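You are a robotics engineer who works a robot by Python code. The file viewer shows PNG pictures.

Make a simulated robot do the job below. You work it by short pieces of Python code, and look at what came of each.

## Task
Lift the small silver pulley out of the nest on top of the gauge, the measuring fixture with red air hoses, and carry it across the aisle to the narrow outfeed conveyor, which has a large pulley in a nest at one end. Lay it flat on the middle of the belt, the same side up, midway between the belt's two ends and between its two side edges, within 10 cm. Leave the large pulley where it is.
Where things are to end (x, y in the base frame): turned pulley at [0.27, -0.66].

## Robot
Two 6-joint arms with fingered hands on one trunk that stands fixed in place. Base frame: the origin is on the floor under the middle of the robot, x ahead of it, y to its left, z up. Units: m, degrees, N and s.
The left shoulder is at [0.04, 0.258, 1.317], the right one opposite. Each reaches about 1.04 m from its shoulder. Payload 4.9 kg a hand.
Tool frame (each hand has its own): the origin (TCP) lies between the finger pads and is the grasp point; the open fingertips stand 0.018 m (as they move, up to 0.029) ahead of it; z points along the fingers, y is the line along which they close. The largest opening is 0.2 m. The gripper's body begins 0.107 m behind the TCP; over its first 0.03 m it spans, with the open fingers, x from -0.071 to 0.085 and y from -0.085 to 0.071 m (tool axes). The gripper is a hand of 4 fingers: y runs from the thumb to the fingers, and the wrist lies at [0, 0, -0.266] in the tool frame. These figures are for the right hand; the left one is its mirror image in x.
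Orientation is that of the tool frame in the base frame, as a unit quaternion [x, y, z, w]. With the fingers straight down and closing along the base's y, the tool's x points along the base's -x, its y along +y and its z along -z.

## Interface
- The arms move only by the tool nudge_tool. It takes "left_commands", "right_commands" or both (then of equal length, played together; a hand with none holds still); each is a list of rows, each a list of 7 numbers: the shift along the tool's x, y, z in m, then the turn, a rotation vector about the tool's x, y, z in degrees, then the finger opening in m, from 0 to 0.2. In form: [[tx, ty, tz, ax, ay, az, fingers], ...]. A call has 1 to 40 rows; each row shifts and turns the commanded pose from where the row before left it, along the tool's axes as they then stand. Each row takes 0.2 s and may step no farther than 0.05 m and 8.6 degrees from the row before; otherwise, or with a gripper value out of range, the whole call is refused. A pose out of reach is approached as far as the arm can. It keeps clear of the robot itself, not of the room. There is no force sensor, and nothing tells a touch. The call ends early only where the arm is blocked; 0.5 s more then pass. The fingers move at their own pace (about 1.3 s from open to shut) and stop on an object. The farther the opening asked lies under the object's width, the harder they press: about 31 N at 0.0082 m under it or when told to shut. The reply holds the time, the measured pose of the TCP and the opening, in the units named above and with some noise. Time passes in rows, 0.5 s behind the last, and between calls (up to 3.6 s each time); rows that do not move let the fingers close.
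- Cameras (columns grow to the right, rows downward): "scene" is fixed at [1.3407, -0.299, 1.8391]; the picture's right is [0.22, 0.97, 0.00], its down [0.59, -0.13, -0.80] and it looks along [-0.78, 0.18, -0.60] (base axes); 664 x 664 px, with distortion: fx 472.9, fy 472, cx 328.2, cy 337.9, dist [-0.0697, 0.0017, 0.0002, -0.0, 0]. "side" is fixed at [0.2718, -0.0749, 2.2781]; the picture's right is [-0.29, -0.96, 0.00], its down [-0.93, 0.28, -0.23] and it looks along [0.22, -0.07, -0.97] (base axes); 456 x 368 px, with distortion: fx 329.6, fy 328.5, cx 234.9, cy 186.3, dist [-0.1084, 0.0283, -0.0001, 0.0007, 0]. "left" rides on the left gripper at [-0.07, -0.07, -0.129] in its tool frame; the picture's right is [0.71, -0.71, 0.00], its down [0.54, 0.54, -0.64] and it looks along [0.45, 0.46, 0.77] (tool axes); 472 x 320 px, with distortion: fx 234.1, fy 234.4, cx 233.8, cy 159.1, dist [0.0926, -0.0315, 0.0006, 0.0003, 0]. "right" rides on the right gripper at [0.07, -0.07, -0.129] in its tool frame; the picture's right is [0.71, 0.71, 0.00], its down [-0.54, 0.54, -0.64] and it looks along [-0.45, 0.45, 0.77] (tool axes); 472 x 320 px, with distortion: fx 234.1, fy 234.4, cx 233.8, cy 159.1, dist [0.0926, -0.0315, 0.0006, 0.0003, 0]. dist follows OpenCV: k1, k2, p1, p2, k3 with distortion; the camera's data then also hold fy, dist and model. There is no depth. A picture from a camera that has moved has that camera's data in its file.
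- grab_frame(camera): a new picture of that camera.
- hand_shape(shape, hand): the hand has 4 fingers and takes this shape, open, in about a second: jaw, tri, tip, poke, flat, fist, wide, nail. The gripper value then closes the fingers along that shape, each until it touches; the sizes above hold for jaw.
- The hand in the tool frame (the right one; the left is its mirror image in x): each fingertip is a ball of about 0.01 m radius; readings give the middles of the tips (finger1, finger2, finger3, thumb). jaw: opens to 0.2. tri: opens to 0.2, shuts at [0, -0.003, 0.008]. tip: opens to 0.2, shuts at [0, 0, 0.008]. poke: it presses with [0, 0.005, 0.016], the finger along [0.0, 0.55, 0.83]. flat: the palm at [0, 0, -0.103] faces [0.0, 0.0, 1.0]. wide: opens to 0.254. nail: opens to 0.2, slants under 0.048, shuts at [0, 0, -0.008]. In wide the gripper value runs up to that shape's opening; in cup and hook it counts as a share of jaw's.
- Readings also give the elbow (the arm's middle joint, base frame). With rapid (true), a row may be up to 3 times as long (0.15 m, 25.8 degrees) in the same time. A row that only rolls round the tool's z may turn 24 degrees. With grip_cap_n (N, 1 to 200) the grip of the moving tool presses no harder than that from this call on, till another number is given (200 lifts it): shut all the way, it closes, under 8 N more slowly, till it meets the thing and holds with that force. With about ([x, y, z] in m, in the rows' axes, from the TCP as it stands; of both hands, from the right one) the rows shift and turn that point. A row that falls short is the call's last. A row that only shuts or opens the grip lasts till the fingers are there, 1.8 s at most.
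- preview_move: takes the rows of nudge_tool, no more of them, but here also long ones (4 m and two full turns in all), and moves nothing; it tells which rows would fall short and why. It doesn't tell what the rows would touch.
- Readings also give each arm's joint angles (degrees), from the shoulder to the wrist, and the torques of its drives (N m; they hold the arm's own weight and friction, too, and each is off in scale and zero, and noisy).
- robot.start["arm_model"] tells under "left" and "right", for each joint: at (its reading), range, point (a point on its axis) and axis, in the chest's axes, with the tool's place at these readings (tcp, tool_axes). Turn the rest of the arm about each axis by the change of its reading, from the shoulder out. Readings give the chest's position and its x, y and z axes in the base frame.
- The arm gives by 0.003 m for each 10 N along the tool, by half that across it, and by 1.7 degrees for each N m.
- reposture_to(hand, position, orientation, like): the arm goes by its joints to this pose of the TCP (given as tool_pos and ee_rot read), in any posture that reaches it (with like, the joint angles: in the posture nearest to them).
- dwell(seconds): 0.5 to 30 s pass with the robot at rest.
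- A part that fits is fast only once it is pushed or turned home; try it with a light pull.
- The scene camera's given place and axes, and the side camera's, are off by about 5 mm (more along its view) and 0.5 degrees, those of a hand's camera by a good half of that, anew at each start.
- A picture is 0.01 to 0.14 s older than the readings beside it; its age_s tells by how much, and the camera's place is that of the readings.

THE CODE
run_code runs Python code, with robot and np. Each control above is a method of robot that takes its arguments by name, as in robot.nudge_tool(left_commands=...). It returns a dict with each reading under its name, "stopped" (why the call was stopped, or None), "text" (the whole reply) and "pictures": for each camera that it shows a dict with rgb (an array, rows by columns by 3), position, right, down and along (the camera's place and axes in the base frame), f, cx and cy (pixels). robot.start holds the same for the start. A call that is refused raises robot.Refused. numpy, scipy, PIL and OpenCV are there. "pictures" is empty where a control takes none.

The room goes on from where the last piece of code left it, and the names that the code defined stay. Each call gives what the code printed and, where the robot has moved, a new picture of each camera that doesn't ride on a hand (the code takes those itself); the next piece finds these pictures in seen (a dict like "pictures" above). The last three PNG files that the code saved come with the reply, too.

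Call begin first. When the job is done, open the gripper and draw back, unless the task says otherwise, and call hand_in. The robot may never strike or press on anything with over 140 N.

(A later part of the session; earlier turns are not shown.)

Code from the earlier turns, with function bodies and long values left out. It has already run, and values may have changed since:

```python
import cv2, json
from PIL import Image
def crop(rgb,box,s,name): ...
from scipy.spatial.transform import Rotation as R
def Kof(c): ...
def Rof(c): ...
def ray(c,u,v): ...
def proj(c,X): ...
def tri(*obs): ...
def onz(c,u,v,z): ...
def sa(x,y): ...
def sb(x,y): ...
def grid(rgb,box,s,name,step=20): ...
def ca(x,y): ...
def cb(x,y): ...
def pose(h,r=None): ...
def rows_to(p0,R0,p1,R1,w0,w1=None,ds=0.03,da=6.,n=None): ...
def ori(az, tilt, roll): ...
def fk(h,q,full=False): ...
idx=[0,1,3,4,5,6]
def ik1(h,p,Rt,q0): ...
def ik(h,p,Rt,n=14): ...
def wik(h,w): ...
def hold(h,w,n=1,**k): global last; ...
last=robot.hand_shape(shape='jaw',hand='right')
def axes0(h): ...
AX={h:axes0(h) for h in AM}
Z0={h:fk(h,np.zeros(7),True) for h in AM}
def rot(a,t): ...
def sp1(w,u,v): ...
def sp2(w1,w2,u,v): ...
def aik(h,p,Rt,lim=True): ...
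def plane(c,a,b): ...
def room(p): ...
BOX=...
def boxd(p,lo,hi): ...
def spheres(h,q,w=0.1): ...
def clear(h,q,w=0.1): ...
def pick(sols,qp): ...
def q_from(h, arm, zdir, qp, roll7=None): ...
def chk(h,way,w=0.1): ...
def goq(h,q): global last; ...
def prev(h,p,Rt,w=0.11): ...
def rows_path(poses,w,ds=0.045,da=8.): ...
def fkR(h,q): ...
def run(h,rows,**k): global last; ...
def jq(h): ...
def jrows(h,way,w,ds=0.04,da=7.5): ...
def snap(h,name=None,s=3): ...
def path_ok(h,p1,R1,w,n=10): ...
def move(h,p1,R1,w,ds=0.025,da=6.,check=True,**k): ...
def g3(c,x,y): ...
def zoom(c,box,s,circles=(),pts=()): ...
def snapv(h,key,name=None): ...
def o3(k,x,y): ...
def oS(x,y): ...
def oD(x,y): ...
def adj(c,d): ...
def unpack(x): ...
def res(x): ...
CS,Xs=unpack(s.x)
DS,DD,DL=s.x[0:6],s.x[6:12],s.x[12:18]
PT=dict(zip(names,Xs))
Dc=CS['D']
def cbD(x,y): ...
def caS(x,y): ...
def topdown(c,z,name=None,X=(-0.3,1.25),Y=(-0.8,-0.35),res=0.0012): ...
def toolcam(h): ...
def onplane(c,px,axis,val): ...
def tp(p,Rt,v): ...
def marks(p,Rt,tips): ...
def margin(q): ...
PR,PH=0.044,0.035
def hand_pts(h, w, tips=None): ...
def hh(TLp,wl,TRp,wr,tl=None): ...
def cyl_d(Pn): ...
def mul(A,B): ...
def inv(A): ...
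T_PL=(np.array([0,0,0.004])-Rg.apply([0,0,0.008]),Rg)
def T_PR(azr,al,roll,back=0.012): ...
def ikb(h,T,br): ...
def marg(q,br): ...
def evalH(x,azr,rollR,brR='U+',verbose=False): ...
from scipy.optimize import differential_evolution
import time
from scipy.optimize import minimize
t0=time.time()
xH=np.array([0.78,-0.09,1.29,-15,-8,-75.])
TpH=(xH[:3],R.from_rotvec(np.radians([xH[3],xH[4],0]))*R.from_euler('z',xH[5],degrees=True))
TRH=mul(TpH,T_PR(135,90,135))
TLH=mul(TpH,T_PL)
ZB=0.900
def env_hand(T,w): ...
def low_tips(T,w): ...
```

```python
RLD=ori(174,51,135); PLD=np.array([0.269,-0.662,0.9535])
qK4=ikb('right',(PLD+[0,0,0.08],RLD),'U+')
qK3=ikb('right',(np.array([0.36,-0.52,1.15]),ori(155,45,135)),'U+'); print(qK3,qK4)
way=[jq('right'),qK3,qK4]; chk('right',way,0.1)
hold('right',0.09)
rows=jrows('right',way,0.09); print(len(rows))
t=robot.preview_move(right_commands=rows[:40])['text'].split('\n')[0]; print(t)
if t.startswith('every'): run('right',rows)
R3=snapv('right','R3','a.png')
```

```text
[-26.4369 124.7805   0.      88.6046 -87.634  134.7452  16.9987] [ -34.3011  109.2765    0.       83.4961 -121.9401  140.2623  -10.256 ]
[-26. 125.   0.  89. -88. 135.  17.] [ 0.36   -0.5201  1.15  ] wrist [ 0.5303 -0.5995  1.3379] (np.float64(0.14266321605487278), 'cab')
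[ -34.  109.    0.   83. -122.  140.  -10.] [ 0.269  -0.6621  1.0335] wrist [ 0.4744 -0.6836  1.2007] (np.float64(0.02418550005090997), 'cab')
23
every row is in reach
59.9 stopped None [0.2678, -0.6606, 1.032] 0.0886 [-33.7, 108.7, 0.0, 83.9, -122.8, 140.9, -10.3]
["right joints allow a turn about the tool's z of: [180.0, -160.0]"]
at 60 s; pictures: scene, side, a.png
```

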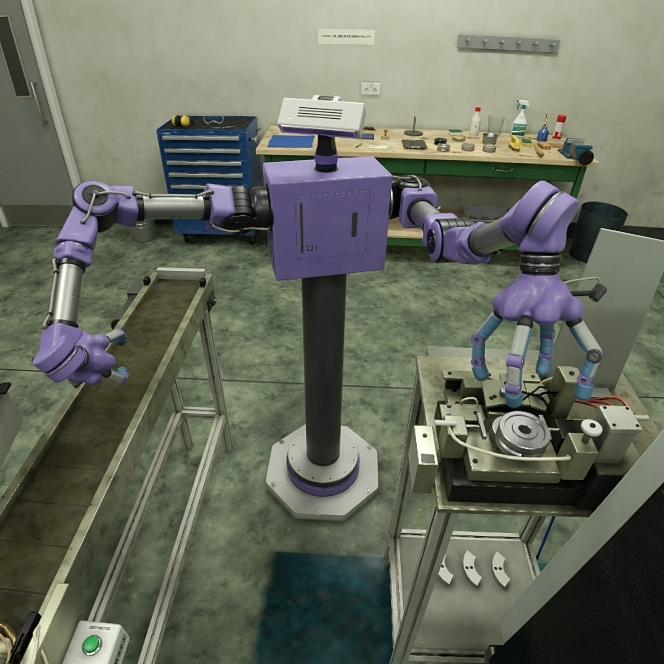

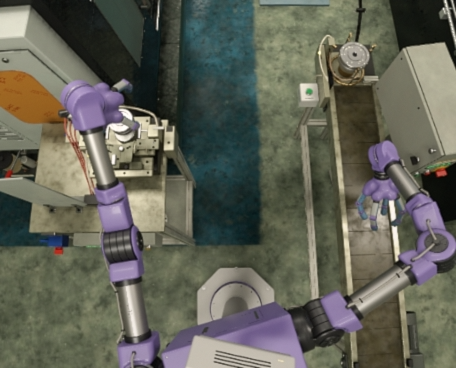

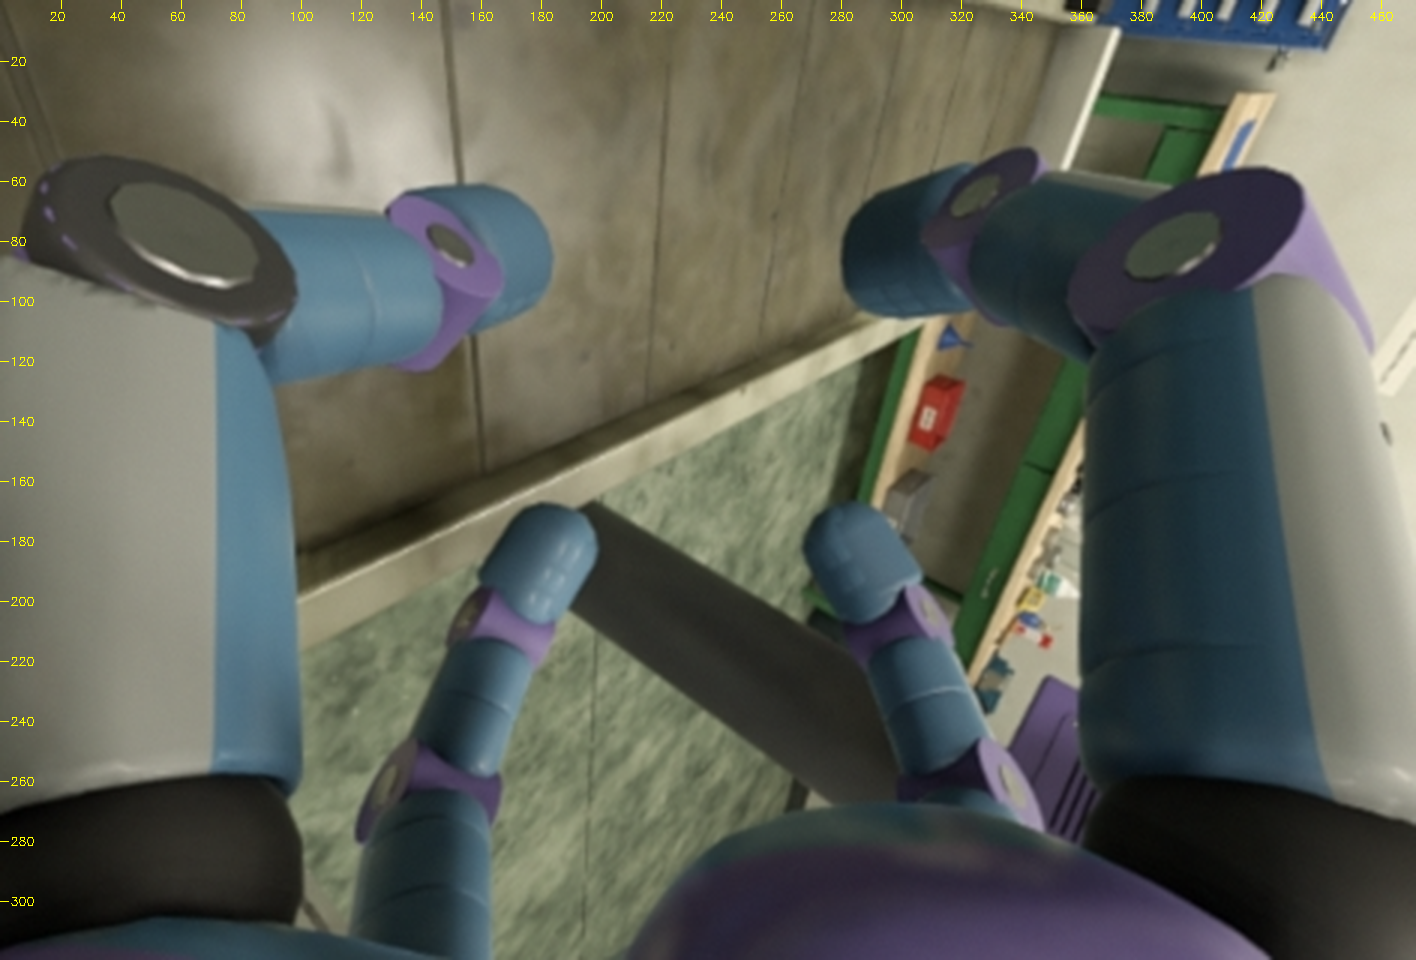

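```python
move('right',PLD+[0,0,0.03],RLD,0.09,ds=0.012)
R4=snapv('right','R4','a.png')
move('right',PLD+[0,0,0.08],RLD,0.09,ds=0.02)
for z in (0.895,0.9,0.905):
    print(z,[np.round(room(onz(*g3(R3,*p),z))[:2],4) for p in [(447,60),(478,420),(665,130),(648,390),(805,80),(762,330),(892,70)]])
Image.fromarray(np.vstack([topdown(c,0.90,X=(0,0.75),Y=(-0.68,-0.42),res=0.0007) for c in (Dc,R3,R4)])).save('b.png')
```

```text
end q [ -46.  115.    0.   81. -104.  123.   -2.] clear (np.float64(0.01621646474194206), 'conv')
61.3 stopped None [0.27, -0.6635, 0.9847] 0.0886 [-46.7, 115.5, 0.0, 80.2, -103.3, 122.9, -1.9]
["right joints allow a turn about the tool's z of: [170.0, -170.0]"]
end q [ -34.  109.    0.   83. -122.  140.  -10.] clear (np.float64(0.022260167184588685), 'conv')
62.3 stopped None [0.2682, -0.6639, 1.0326] 0.0886 [-34.0, 108.9, 0.0, 83.4, -122.3, 140.3, -10.2]
["right joints allow a turn about the tool's z of: [180.0, -160.0]"]
0.895 [array([ 0.4137, -0.6161]), array([ 0.4117, -0.4928]), array([ 0.3103, -0.5975]), array([ 0.3079, -0.4767]), array([ 0.2044, -0.619 ]), array([ 0.2046, -0.4876]), array([ 0.1079, -0.6268])]
0.9 [array([ 0.4172, -0.6165]), array([ 0.4152, -0.496 ]), array([ 0.3162, -0.5983]), array([ 0.3138, -0.4803]), array([ 0.2126, -0.6194]), array([ 0.2128, -0.4909]), array([ 0.1184, -0.627 ])]
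0.905 [array([ 0.4207, -0.6169]), array([ 0.4187, -0.4992]), array([ 0.322 , -0.5992]), array([ 0.3197, -0.4839]), array([ 0.2209, -0.6197]), array([ 0.2211, -0.4943]), array([ 0.1288, -0.6271])]
at 62 s; pictures: scene, side, a.png, b.png
```

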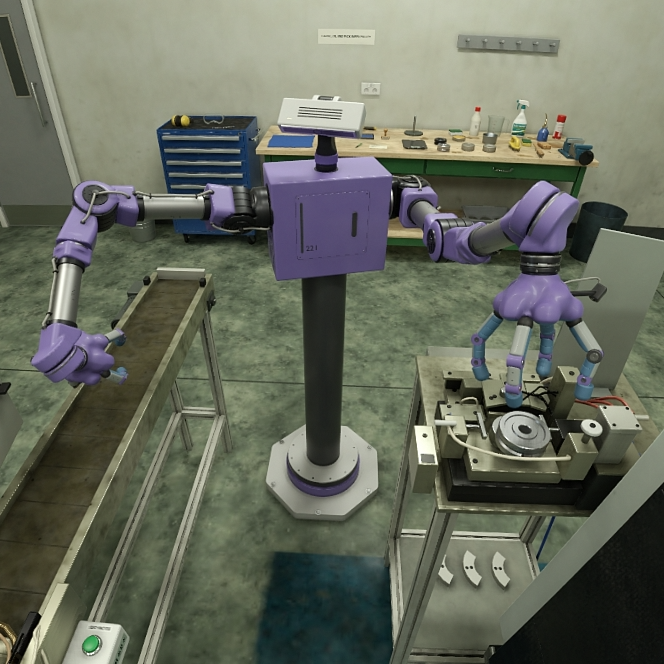

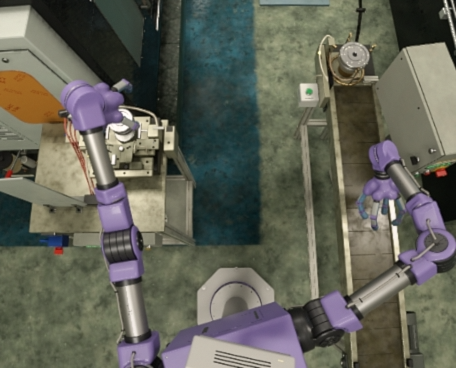

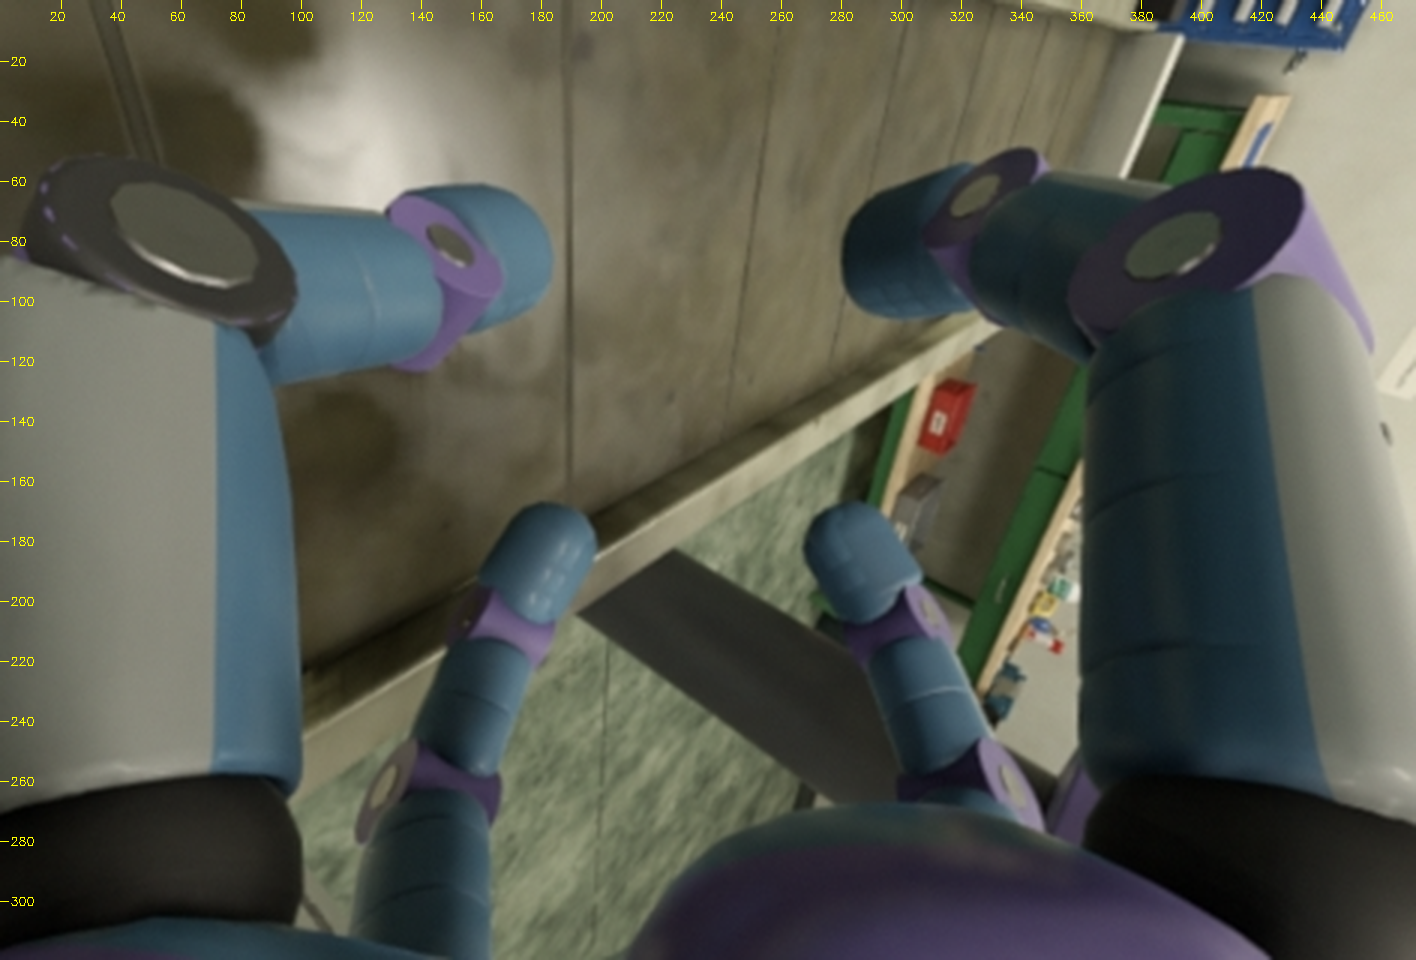

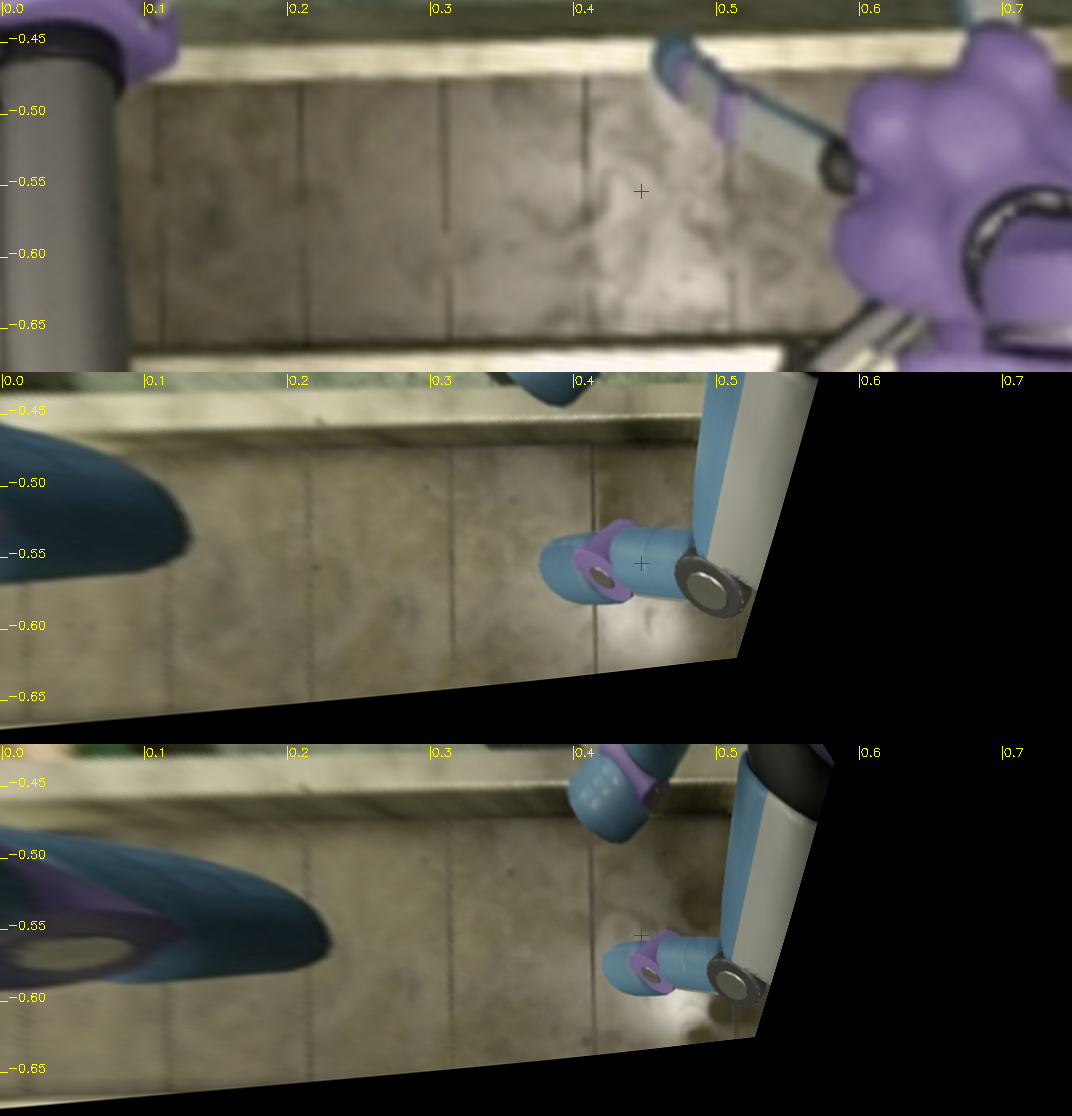

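```python
def back(T,k): return (T[0]-T[1].apply([0,0,k]),T[1])
qPre=ikb('right',back(TRH,0.13),'D+')
qU=ikb('right',(np.array([0.40,-0.42,1.22]),ori(125,55,135)),'U+'); print('pre',qPre,'U',qU)
# crossing pose: joint 2 exactly 90
def q_pose(h,arm,Rt,br='+'):
    w=fk(h,[arm[0],arm[1],0,arm[2],0,0,0],True)[2][5]; p=w+0.2658*Rt.apply([0,0,1])
    ax=AX[h]; Rr=(rot(ax[0],np.radians(arm[0]))@rot(ax[1],np.radians(arm[1]))@rot(ax[3],np.radians(arm[2]))).T@Rt.as_matrix()@Z0[h][1].T
    for t5,t6 in sp2(ax[4],ax[5],ax[6],Rr@ax[6]):
        if (t6>0)==(br=='+'):
            Rs=(rot(ax[4],t5)@rot(ax[5],t6)).T@Rr; t7=sp1(ax[6],np.array([1.,0,0]),Rs@np.array([1.,0,0]))
            return np.array([arm[0],arm[1],0,arm[2],*np.degrees([t5,t6,t7])])
qX=q_pose('right',(8,90,104),ori(90,65,135)); qD=q_pose('right',(27,55,100),ori(72,75,135))
wayR=[jq('right'),qK3,qU,qX,qD,qPre]; chk('right',wayR,0.09)
for a,b in zip(wayR[:-1],wayR[1:]):
    print([round(float(np.degrees(np.arccos((fkR('right',a+(b-a)*t)[1]*T_PR(135,90,135)[1].inv()).apply([0,0,1])[2])))) for t in np.linspace(0,1,5)])
rows=jrows('right',wayR,0.09); print(len(rows))
print(robot.preview_move(right_commands=rows[:40])['text'].split('\n')[0])
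```

```text
pre [  39.3481   30.9777    0.       97.0957 -113.9691   86.0745  148.9722] U [-21.6543 124.1108   0.      89.2707 -59.7637 130.5305  48.8742]
[-26. 125.   0.  89. -88. 135.  17.] [ 0.36   -0.5201  1.15  ] wrist [ 0.5303 -0.5995  1.3379] (np.float64(0.023336371248443247), 'cab')
[-22. 124.   0.  89. -60. 131.  49.] [ 0.4    -0.4201  1.22  ] wrist [ 0.5249 -0.5984  1.3724] (np.float64(0.14266321605487278), 'cab')
[  8.  90.   0. 104. -54.  97. 119.] [ 0.4626 -0.326   1.264 ] wrist [ 0.4626 -0.5667  1.3764] (np.float64(0.11899365562076092), 'cab')
[ 27.  55.   0. 100. -85.  91. 148.] [ 0.5902 -0.2895  1.2716] wrist [ 0.511  -0.5335  1.3404] (np.float64(0.14612959341691428), 'conv')
[  39.   31.    0.   97. -114.   86.  149.] [ 0.7033 -0.2168  1.3131] wrist [ 0.5676 -0.4415  1.3543] (np.float64(0.10853193555122591), 'conv')
[39, 42, 43, 44, 45]
[45, 44, 42, 39, 35]
[35, 36, 35, 31, 25]
[25, 24, 21, 18, 15]
[15, 14, 15, 16, 17]
26
right hand would fall short: row 26 (row 26: joint 2 at its end (1 is at the shoulder); short by 0.017 m and 2.0 degrees; another posture of the arm reaches the last pose)
at 62 s; pictures: scene, side
```

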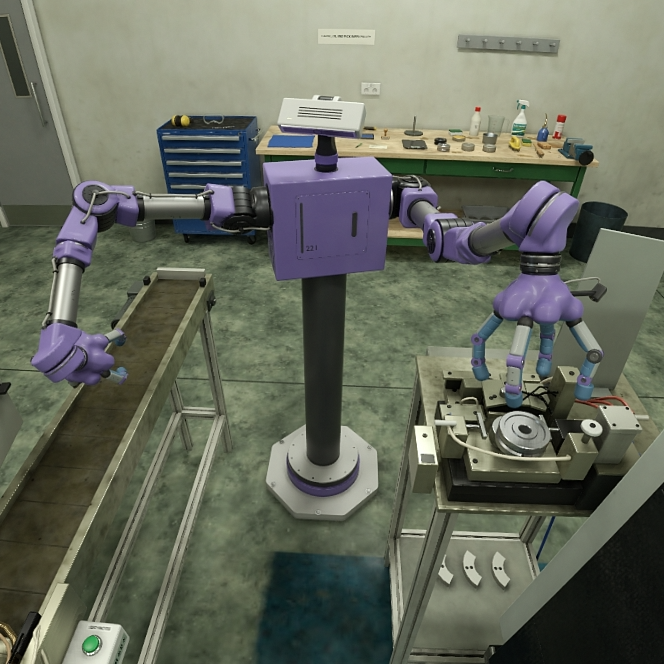

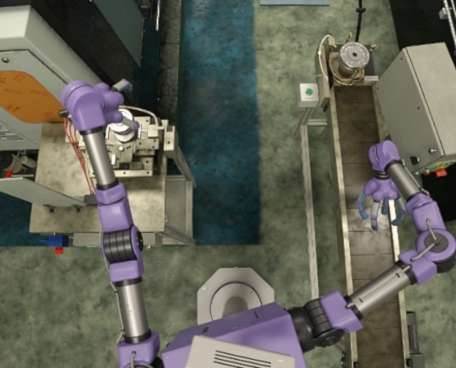

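```python
def jposes(h,way,ds=0.04,da=7.5):
    poses=[]
    for a,b in zip(way[:-1],way[1:]):
        n=1
        while True:
            ps=[fkR(h,a+(b-a)*k/n) for k in range(n+1)]
            if all(np.linalg.norm(x[0]-y[0])<ds and np.degrees((x[1].inv()*y[1]).magnitude())<da for x,y in zip(ps[:-1],ps[1:])): break
            n+=1
        poses+=ps[1:]
    return poses
def cross_rows(h,start,w1,w2,off,w,ds=0.04,da=7.5):
    A=jposes(h,w1,ds,da); B=jposes(h,w2,ds,da)
    A[-1]=(A[-1][0]+[0,off,0],A[-1][1])
    return rows_path([start]+A+B,w,0.049,8.5),B[-1]
for off in [0.001,0,-0.001,-0.002,-0.003,-0.004,-0.006]:
    rows,_=cross_rows('right',pose('right'),wayR[:4],wayR[3:],off,0.09)
    print(off,len(rows),robot.preview_move(right_commands=rows)['text'].split('\n')[0][:170])
```

```text
0.001 26 right hand would fall short: row 26 (row 26: joint 2 at its end (1 is at the shoulder); short by 0.017 m and 2.0 degrees; another posture of the arm reaches the last pose
0 26 right hand would fall short: row 26 (row 26: joint 2 at its end (1 is at the shoulder); short by 0.017 m and 2.0 degrees; another posture of the arm reaches the last pose
-0.001 26 right hand would fall short: row 26 (row 26: joint 2 at its end (1 is at the shoulder); short by 0.017 m and 2.0 degrees; another posture of the arm reaches the last pose
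-0.002 26 right hand would fall short: row 26 (row 26: joint 2 at its end (1 is at the shoulder); short by 0.017 m and 2.0 degrees; another posture of the arm reaches the last pose
-0.003 26 right hand would fall short: row 26 (row 26: joint 2 at its end (1 is at the shoulder); short by 0.017 m and 2.0 degrees; another posture of the arm reaches the last pose
-0.004 26 right hand would fall short: row 26 (row 26: joint 2 at its end (1 is at the shoulder); short by 0.017 m and 2.0 degrees; another posture of the arm reaches the last pose
-0.006 26 right hand would fall short: row 26 (row 26: joint 2 at its end (1 is at the shoulder); short by 0.017 m and 2.0 degrees; another posture of the arm reaches the last pose
at 62 s; pictures: scene, side
```

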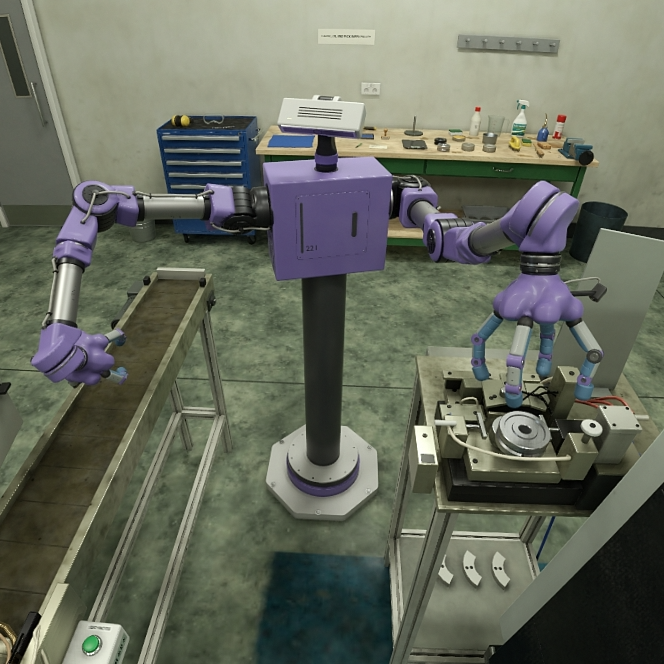

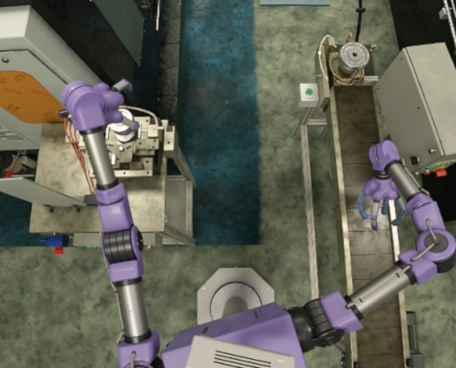

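```python
def jac(h,q):
    p,Rm=fk(h,q); J=[]
    for i in idx:
        q2=np.array(q,float); q2[i]+=0.01; p2,R2=fk(h,q2)
        J.append(np.r_[p2-p,cv2.Rodrigues(R2@Rm.T)[0].ravel()]/np.radians(0.01))
    return np.array(J).T
U_,S_,Vt=np.linalg.svd(jac('right',qX)); nvec=Vt[-1]; print(S_,nvec)
d=np.zeros(7); e2=np.array([0,1,0,0,0,0.]); d[idx]=e2-nvec*(nvec@e2); d/=d[1]; print(d)
for k in (4,8):
  qX2=qX-k*d
  for off in [0,-0.002,-0.004]:
    rows,_=cross_rows('right',pose('right'),wayR[:4],[qX,qX2,qD,qPre],off,0.09)
    print(k,off,len(rows),robot.preview_move(right_commands=rows)['text'].split('\n')[0][:120])
```

```text
[1.6912 1.396  1.2386 0.414  0.2047 0.    ] [-0.383   0.5295  0.0001  0.6164 -0.281  -0.3378]
[ 0.2818  1.      0.     -0.     -0.4535  0.2067  0.2485]
4 0 27 right hand would fall short: row 27 (row 27: joint 2 at its end (1 is at the shoulder); short by 0.018 m and 2.0 degrees
4 -0.002 27 right hand would fall short: row 27 (row 27: joint 2 at its end (1 is at the shoulder); short by 0.018 m and 2.0 degrees
4 -0.004 27 right hand would fall short: row 27 (row 27: joint 2 at its end (1 is at the shoulder); short by 0.018 m and 2.0 degrees
8 0 27 right hand would fall short: row 27 (row 27: joint 2 at its end (1 is at the shoulder); short by 0.018 m and 2.0 degrees
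8 -0.002 27 right hand would fall short: row 27 (row 27: joint 2 at its end (1 is at the shoulder); short by 0.018 m and 2.0 degrees
8 -0.004 27 right hand would fall short: row 27 (row 27: joint 2 at its end (1 is at the shoulder); short by 0.018 m and 2.0 degrees
at 62 s; pictures: scene, side
```

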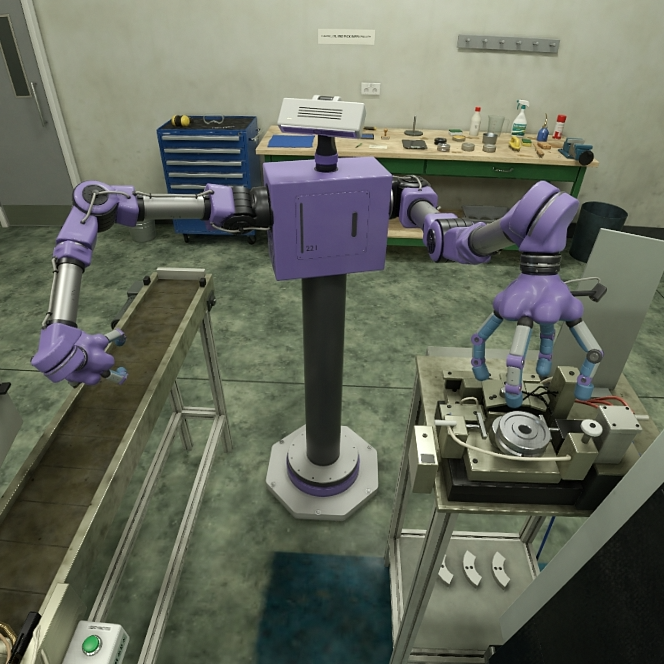

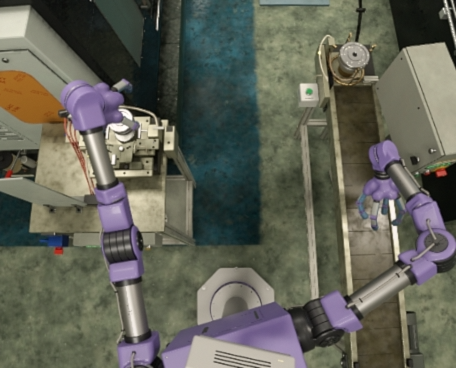

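```python
good=[]
for k in (8,16,25):
  for off in [-0.002,-0.005,-0.008]:
   for rep in (0,1):
    A=jposes('right',wayR[:4]); B=jposes('right',[qX,qX-k*d]); C=jposes('right',[qX-k*d,qD,qPre])
    A[-1]=(A[-1][0]+[0,off,0],A[-1][1])
    if rep: A=A+[A[-1]]+[(b[0]+[0,off,0],b[1]) for b in B]
    else: A=A+B
    rows=rows_path([pose('right')]+A+C,0.09,0.049,8.5)
    t=robot.preview_move(right_commands=rows)['text'].split('\n')[0]
    print(k,off,rep,len(rows),t[:130])
    if t.startswith('every'): good.append(rows)
```

```text
8 -0.002 0 27 right hand would fall short: row 27 (row 27: joint 2 at its end (1 is at the shoulder); short by 0.018 m and 2.0 degrees; another 
8 -0.002 1 28 right hand would fall short: row 28 (row 28: joint 2 at its end (1 is at the shoulder); short by 0.018 m and 2.0 degrees; another 
8 -0.005 0 27 right hand would fall short: row 27 (row 27: joint 2 at its end (1 is at the shoulder); short by 0.018 m and 2.0 degrees; another 
8 -0.005 1 28 right hand would fall short: row 28 (row 28: joint 2 at its end (1 is at the shoulder); short by 0.018 m and 2.0 degrees; another 
8 -0.008 0 27 right hand would fall short: row 27 (row 27: joint 2 at its end (1 is at the shoulder); short by 0.018 m and 2.0 degrees; another 
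8 -0.008 1 28 right hand would fall short: row 28 (row 28: joint 2 at its end (1 is at the shoulder); short by 0.018 m and 2.0 degrees; another 
16 -0.002 0 28 right hand would fall short: row 28 (row 28: joint 2 at its end (1 is at the shoulder); short by 0.018 m and 2.0 degrees; another 
16 -0.002 1 29 right hand would fall short: row 29 (row 29: joint 2 at its end (1 is at the shoulder); short by 0.018 m and 2.0 degrees; another 
16 -0.005 0 28 right hand would fall short: row 28 (row 28: joint 2 at its end (1 is at the shoulder); short by 0.018 m and 2.0 degrees; another 
16 -0.005 1 29 right hand would fall short: row 29 (row 29: joint 2 at its end (1 is at the shoulder); short by 0.019 m and 2.0 degrees; another 
16 -0.008 0 28 right hand would fall short: row 28 (row 28: joint 2 at its end (1 is at the shoulder); short by 0.018 m and 2.0 degrees; another 
16 -0.008 1 29 every row is in reach
25 -0.002 0 31 right hand would fall short: row 31 (row 31: joint 2 at its end (1 is at the shoulder); short by 0.017 m and 2.0 degrees; another 
25 -0.002 1 32 right hand would fall short: row 32 (row 32: joint 2 at its end (1 is at the shoulder); short by 0.018 m and 2.0 degrees; another 
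25 -0.005 0 31 right hand would fall short: row 31 (row 31: joint 2 at its end (1 is at the shoulder); short by 0.017 m and 2.0 degrees; another 
25 -0.005 1 32 right hand would fall short: row 32 (row 32: joint 2 at its end (1 is at the shoulder); short by 0.018 m and 2.0 degrees; another 
25 -0.008 0 31 right hand would fall short: row 31 (row 31: joint 2 at its end (1 is at the shoulder); short by 0.017 m and 2.0 degrees; another 
25 -0.008 1 32 every row is in reach
at 62 s; pictures: scene, side
```

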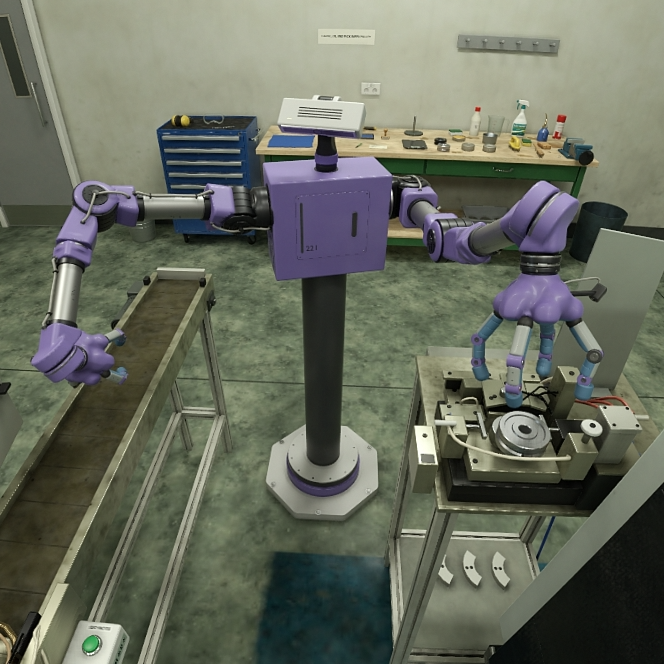

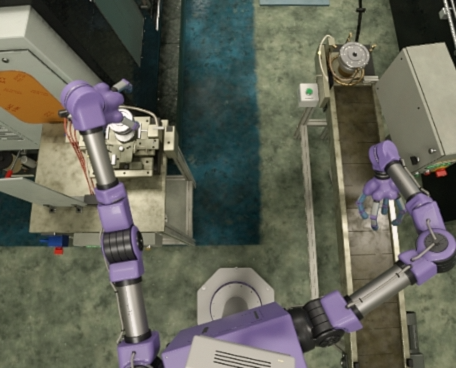

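```python
chk('right',[qX,qX-16*d,qD],0.09)
run('right',good[0])
print(pose('right')[0]-fk('right',qPre)[0])
def back_rows(k,off,rep,end,w=0.05,ds=0.04,da=7.5):
    A=jposes('right',[jq('right'),qD,qX],ds,da); B=jposes('right',[qX,qX+k*d],ds,da) if k else []; C=jposes('right',[qX+k*d,qU]+end,ds,da)
    A[-1]=(A[-1][0]+[0,off,0],A[-1][1])
    A=A+([A[-1]]+[(b[0]+[0,off,0],b[1]) for b in B] if rep else B)
    return rows_path([pose('right')]+A+C,w,0.049,8.5)
for k,off,rep in [(0,0,0),(0,-0.004,0),(8,-0.004,0),(8,-0.004,1),(16,-0.004,1),(16,-0.008,1)]:
    rows=back_rows(k,off,rep,[qK3,qK4]); print(k,off,rep,len(rows),robot.preview_move(right_commands=rows[:40])['text'].split('\n')[0][:150])
```

```text
[  3.  74.   0. 104. -47.  93. 115.] [ 0.4654 -0.2895  1.2446] wrist [ 0.4711 -0.5548  1.258 ] (np.float64(0.15207553206171617), 'cab')
[ 27.  55.   0. 100. -85.  91. 148.] [ 0.5902 -0.2895  1.2716] wrist [ 0.511  -0.5335  1.3404] (np.float64(0.14612959341691428), 'conv')
68.5 stopped None [0.7041, -0.214, 1.3153] 0.0886 [39.7, 30.5, 0.0, 97.2, -114.5, 86.3, 149.4]
["right joints allow a turn about the tool's z of: [20.0, -320.0]"]
[0.0008 0.0028 0.0022]
0 0 0 26 every row is in reach
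0 -0.004 0 26 every row is in reach
8 -0.004 0 28 every row is in reach
8 -0.004 1 29 every row is in reach
16 -0.004 1 30 every row is in reach
16 -0.008 1 30 right hand would fall short: row 9 (row 9: the arm can't take that pose from this posture; short by 0.011 m and 2.0 degrees; another posture of the ar
at 68 s; pictures: scene, side
```

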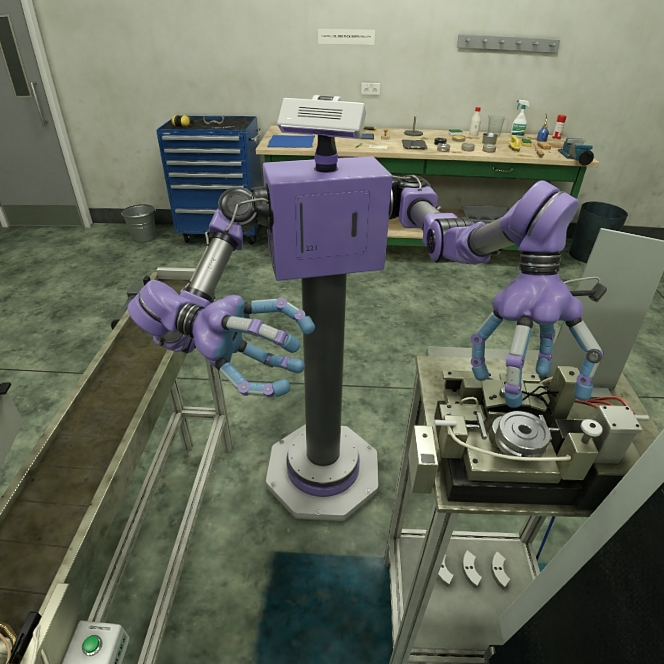

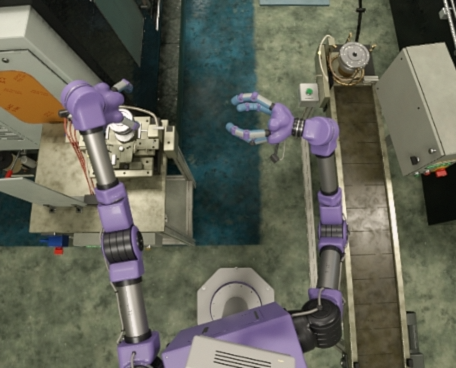

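```python
def T3(*o): 
    Xp,e=tri(*[(CS[k],u,v) for k,u,v in o]); return Xp,Xp-PT['hole'],e
print('plate corner R',T3(o3('L5',390,333),oS(352,350),oD(523,405)))
print('plate corner L',T3(o3('L4',933,462),oS(585,362)))
print('tie knot',T3(o3('L4',1010,478),oS(527,297)))
print('tie end',T3(o3('L4',1018,398),oS(490,318)),T3(o3('L4',1088,430),oS(487,286)),T3(o3('L4',912,468),oS(630,288)))
print('knob block corner',T3(o3('L2',888,265),o3('L3',932,282),oS(678,455)))
H0=PT['hole']; PC=H0-[0,0,PH/2]; NEST=H0+[-0.028,0.0025,-PH]
def seg_d(Pn,a,b):
    t=np.clip((Pn-a)@(b-a)/((b-a)@(b-a)),0,1); return np.linalg.norm(Pn-a-t[:,None]*(b-a),axis=1)
def blade_d(Pn,a,b):
    h_=seg_d(Pn*[1,1,0],a*[1,1,0],b*[1,1,0])-0.0035; v=Pn[:,2]-(a[2]+b[2])/2
    return np.hypot(np.maximum(h_,0),np.maximum(v,0))
def gauge_clear(T,w):
    c,r,lb=hand_pts('left',w); Pn=T[0]+T[1].apply(c)
    nest=np.hypot(np.maximum(np.hypot(*(Pn-NEST)[:,:2].T)-0.037,0),np.maximum(Pn[:,2]-NEST[2],0))
    Q=room(Pn); kb=room(PT['knob']); p1=room(PT['post1'])
    out={'pulley':cyl_d(Pn-PC)-r,'nest':nest-r,'blR':blade_d(Pn,PT['bladeR_far'],PT['bladeR_near'])-r,'blL':blade_d(Pn,PT['bladeL_far'],PT['bladeL_near'])-r,
     'knob':boxd(Q,kb-[0.017,0.017,0.1],kb+[0.017,0.017,0.003])-r,'kblock':boxd(Q,kb-[0.025,0.027,0.2],kb+[0.025,0.02,-0.03])-r,'post1':boxd(Q,p1-[0.022,0.02,0.2],p1+[0.022,0.02,0.002])-r}
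    return {k:round(float(v.min()),4) for k,v in out.items()}
def grasp_pose(az,tilt,delta,zc,roll=135):
    Rg=ori(az,tilt,roll); f=np.array([np.cos(np.radians(az)),np.sin(np.radians(az)),0])
    c=np.r_[PC[:2],zc]-delta*f; return (c-Rg.apply([0,0,0.008]),Rg)
for az,dl,tl,roll in [(-9,0.007,14,135),(-12,0.007,14,135),(-9,0.006,14.2,138),(-15,0.007,14.3,135),(-9,0.005,14.4,135)]:
    T=grasp_pose(az,tl,dl,1.1945,roll); q=[np.round(q,1) for q in aik('left',*T) if q[5]<0]
    print(az,dl,tl,roll,T[0],q); print('   open',gauge_clear(T,0.106)); print('   shut',gauge_clear(T,0.088),(T[0]+T[1].apply([[-.054,0,.008],[0,.054,.008],[.054,0,.008],[0,-.054,.008]]))[:,2])
```

```text
plate corner R (array([0.7821, 0.15  , 1.1862]), array([-0.0843, -0.0271, -0.0209]), [0.0016, 0.0029, 0.0018])
plate corner L (array([0.8154, 0.2622, 1.1848]), array([-0.051 ,  0.0851, -0.0222]), [0.0003, 0.0003])
tie knot (array([0.7853, 0.2454, 1.2063]), array([-0.0811,  0.0683, -0.0008]), [0.0038, 0.0038])
tie end (array([0.786 , 0.2237, 1.1943]), array([-0.0804,  0.0466, -0.0128]), [0.0005, 0.0005]) (array([0.7627, 0.2371, 1.1916]), array([-0.1037,  0.06  , -0.0155]), [0.0002, 0.0002]) (array([0.8197, 0.2518, 1.2292]), array([-0.0467,  0.0746,  0.0221]), [0.0159, 0.0159])
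knob block corner (array([0.9013, 0.2411, 1.2162]), array([0.0349, 0.064 , 0.0091]), [0.0029, 0.0015, 0.0017])
-9 0.007 14 135 [0.8576 0.1785 1.2023] [array([  90.4,   -5.3,    0. ,   20. ,   41.2, -118.8,   -8.3])]
   open {'pulley': 0.0029, 'nest': 0.0056, 'blR': 0.0001, 'blL': 0.0015, 'knob': -0.0002, 'kblock': -0.0044, 'post1': 0.0164}
   shut {'pulley': -0.0059, 'nest': 0.0029, 'blR': 0.0062, 'blL': 0.007, 'knob': 0.003, 'kblock': 0.0008, 'post1': 0.0185} [1.1853 1.2037 1.2037 1.1853]
-12 0.007 14 135 [0.8576 0.179  1.2023] [array([  90.7,   -5. ,    0. ,   19.4,   41.8, -118.5,  -11.6])]
   open {'pulley': 0.0029, 'nest': 0.0047, 'blR': 0.0025, 'blL': -0.0009, 'knob': 0.0013, 'kblock': -0.0028, 'post1': 0.0118}
   shut {'pulley': -0.0059, 'nest': 0.0028, 'blR': 0.0083, 'blL': 0.0046, 'knob': 0.0045, 'kblock': 0.0023, 'post1': 0.0141} [1.1853 1.2037 1.2037 1.1853]
-9 0.006 14.2 138 [0.8585 0.1784 1.2023] [array([  90.4,   -5.3,    0. ,   19.9,   41. , -118.5,  -11.5])]
   open {'pulley': 0.0032, 'nest': 0.004, 'blR': 0.002, 'blL': -0.0007, 'knob': 0.0026, 'kblock': -0.0018, 'post1': 0.0128}
   shut {'pulley': -0.0056, 'nest': 0.0021, 'blR': 0.0077, 'blL': 0.005, 'knob': 0.0055, 'kblock': 0.003, 'post1': 0.0151} [1.1847 1.2034 1.2043 1.1856]
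-15 0.007 14.3 135 [0.8577 0.1794 1.2023] [array([  90. ,   -4.7,    0. ,   20.8,   43. , -119.2,  -14.3])]
   open {'pulley': 0.0029, 'nest': 0.0038, 'blR': 0.0048, 'blL': -0.0036, 'knob': 0.0031, 'kblock': -0.0009, 'post1': 0.0073}
   shut {'pulley': -0.0059, 'nest': 0.0025, 'blR': 0.0105, 'blL': 0.0023, 'knob': 0.006, 'kblock': 0.004, 'post1': 0.0099} [1.1851 1.2039 1.2039 1.1851]
-9 0.005 14.4 135 [0.8595 0.1782 1.2022] [array([  90.4,   -5.3,    0. ,   19.9,   40.8, -118.1,   -8.7])]
   open {'pulley': 0.0041, 'nest': 0.0047, 'blR': 0.0002, 'blL': 0.0012, 'knob': -0.0003, 'kblock': -0.0044, 'post1': 0.0161}
   shut {'pulley': -0.0047, 'nest': 0.0026, 'blR': 0.0063, 'blL': 0.0067, 'knob': 0.0028, 'kblock': 0.0006, 'post1': 0.0183} [1.185 1.204 1.204 1.185]
at 68 s; pictures: none, as the robot has not moved
```

```python
cmd={h:pose(h) for h in ('left','right')}; bias={'left':[],'right':[]}
def send(h,rows,**k):
    p,Rt=cmd[h]
    for r in rows: p=p+Rt.apply(r[:3]); Rt=Rt*R.from_rotvec(np.radians(r[3:6]))
    cmd[h]=(p,Rt); run(h,rows,**k)
    pm,Rm=pose(h); e=np.r_[pm-p,np.degrees((Rm*Rt.inv()).as_rotvec())]; bias[h].append(e); print('   meas-cmd',e)
def go(h,T,w,ds=0.02,da=5.,check=True,**k):
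    if check and not path_ok(h,T[0],T[1],w): raise RuntimeError('path')
    send(h,rows_to(*cmd[h],T[0],T[1],w,ds=ds,da=da),**k)
hold('left',0.104)
go('left',(np.array([0.85,0.17,1.315]),ori(-8,22,135)),0.104,da=8)
go('left',grasp_pose(-10.5,19.5,0.003,1.262),0.104)
go('left',grasp_pose(-10.5,17.5,0.002,1.235),0.104,ds=0.01)
L6=snapv('left','L6'); L6a=adj(L6,DL)
def overlay(c,box,s,hand=None,circles=(),pts=()):
    im=zoom(c,box,s,circles,pts)
    if hand:
        p,Rt=pose(hand)
        for t in last[hand+'_fingertips']:
            W=p+Rt.apply(t); v=W-c['position']; v/=np.linalg.norm(v); e1=np.cross(v,[0.3,0.8,0.1]);e1/=np.linalg.norm(e1);e2=np.cross(v,e1)
            th=np.linspace(0,2*np.pi,37)[:,None]
            for u in (proj(c,W+0.01*(np.cos(th)*e1+np.sin(th)*e2))-box[:2]+.5)*s: cv2.circle(im,(int(u[0]),int(u[1])),1,(255,255,0),-1)
    return im
pc=lambda H:[(H+[0,0,-dz],[0,0,1],PR,col) for dz,col in [(0,(255,0,0)),(PH,(0,255,0))]]
Image.fromarray(overlay(L6a,(100,0,380,220),5,'left',pc(H0)+[(NEST,[0,0,1],0.037,(0,128,255))],[(PT[k],(255,0,255)) for k in PT if k!='button'])).save('a.png')
R5=snapv('right','R5','b.png')
```

```text
end q [  91.   -6.    0.   34.   48. -130.    0.] clear (np.float64(0.014713857253198539), 'posts')
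72.7 stopped None [0.851, 0.169, 1.3131] 0.104 [91.6, -5.9, 0.0, 33.3, 47.5, -129.2, 0.1]
["left joints allow a turn about the tool's z of: [170.0, -170.0]"]
   meas-cmd [ 0.001  -0.001  -0.0019 -0.1578  0.0478  0.1706]
end q [  91.   -5.    0.   28.   45. -124.   -7.] clear (np.float64(-0.003278377803333508), 'posts')
73.7 stopped None [0.8615, 0.177, 1.2685] 0.104 [90.6, -4.9, 0.0, 28.6, 45.0, -123.9, -6.7]
["left joints allow a turn about the tool's z of: [160.0, -170.0]"]
   meas-cmd [ 0.0007 -0.0011 -0.001   0.007  -0.1238  0.0952]
end q [  91.   -5.    0.   24.   43. -121.   -8.] clear (np.float64(-0.010251113352753735), 'posts')
74.7 stopped None [0.8617, 0.1772, 1.241] 0.104 [91.1, -5.0, 0.0, 23.8, 42.8, -120.4, -8.8]
["left joints allow a turn about the tool's z of: [160.0, -180.0]"]
   meas-cmd [-0.0004 -0.0007 -0.0016  0.071   0.0965 -0.0052]
at 75 s; pictures: scene, side, a.png, b.png
```

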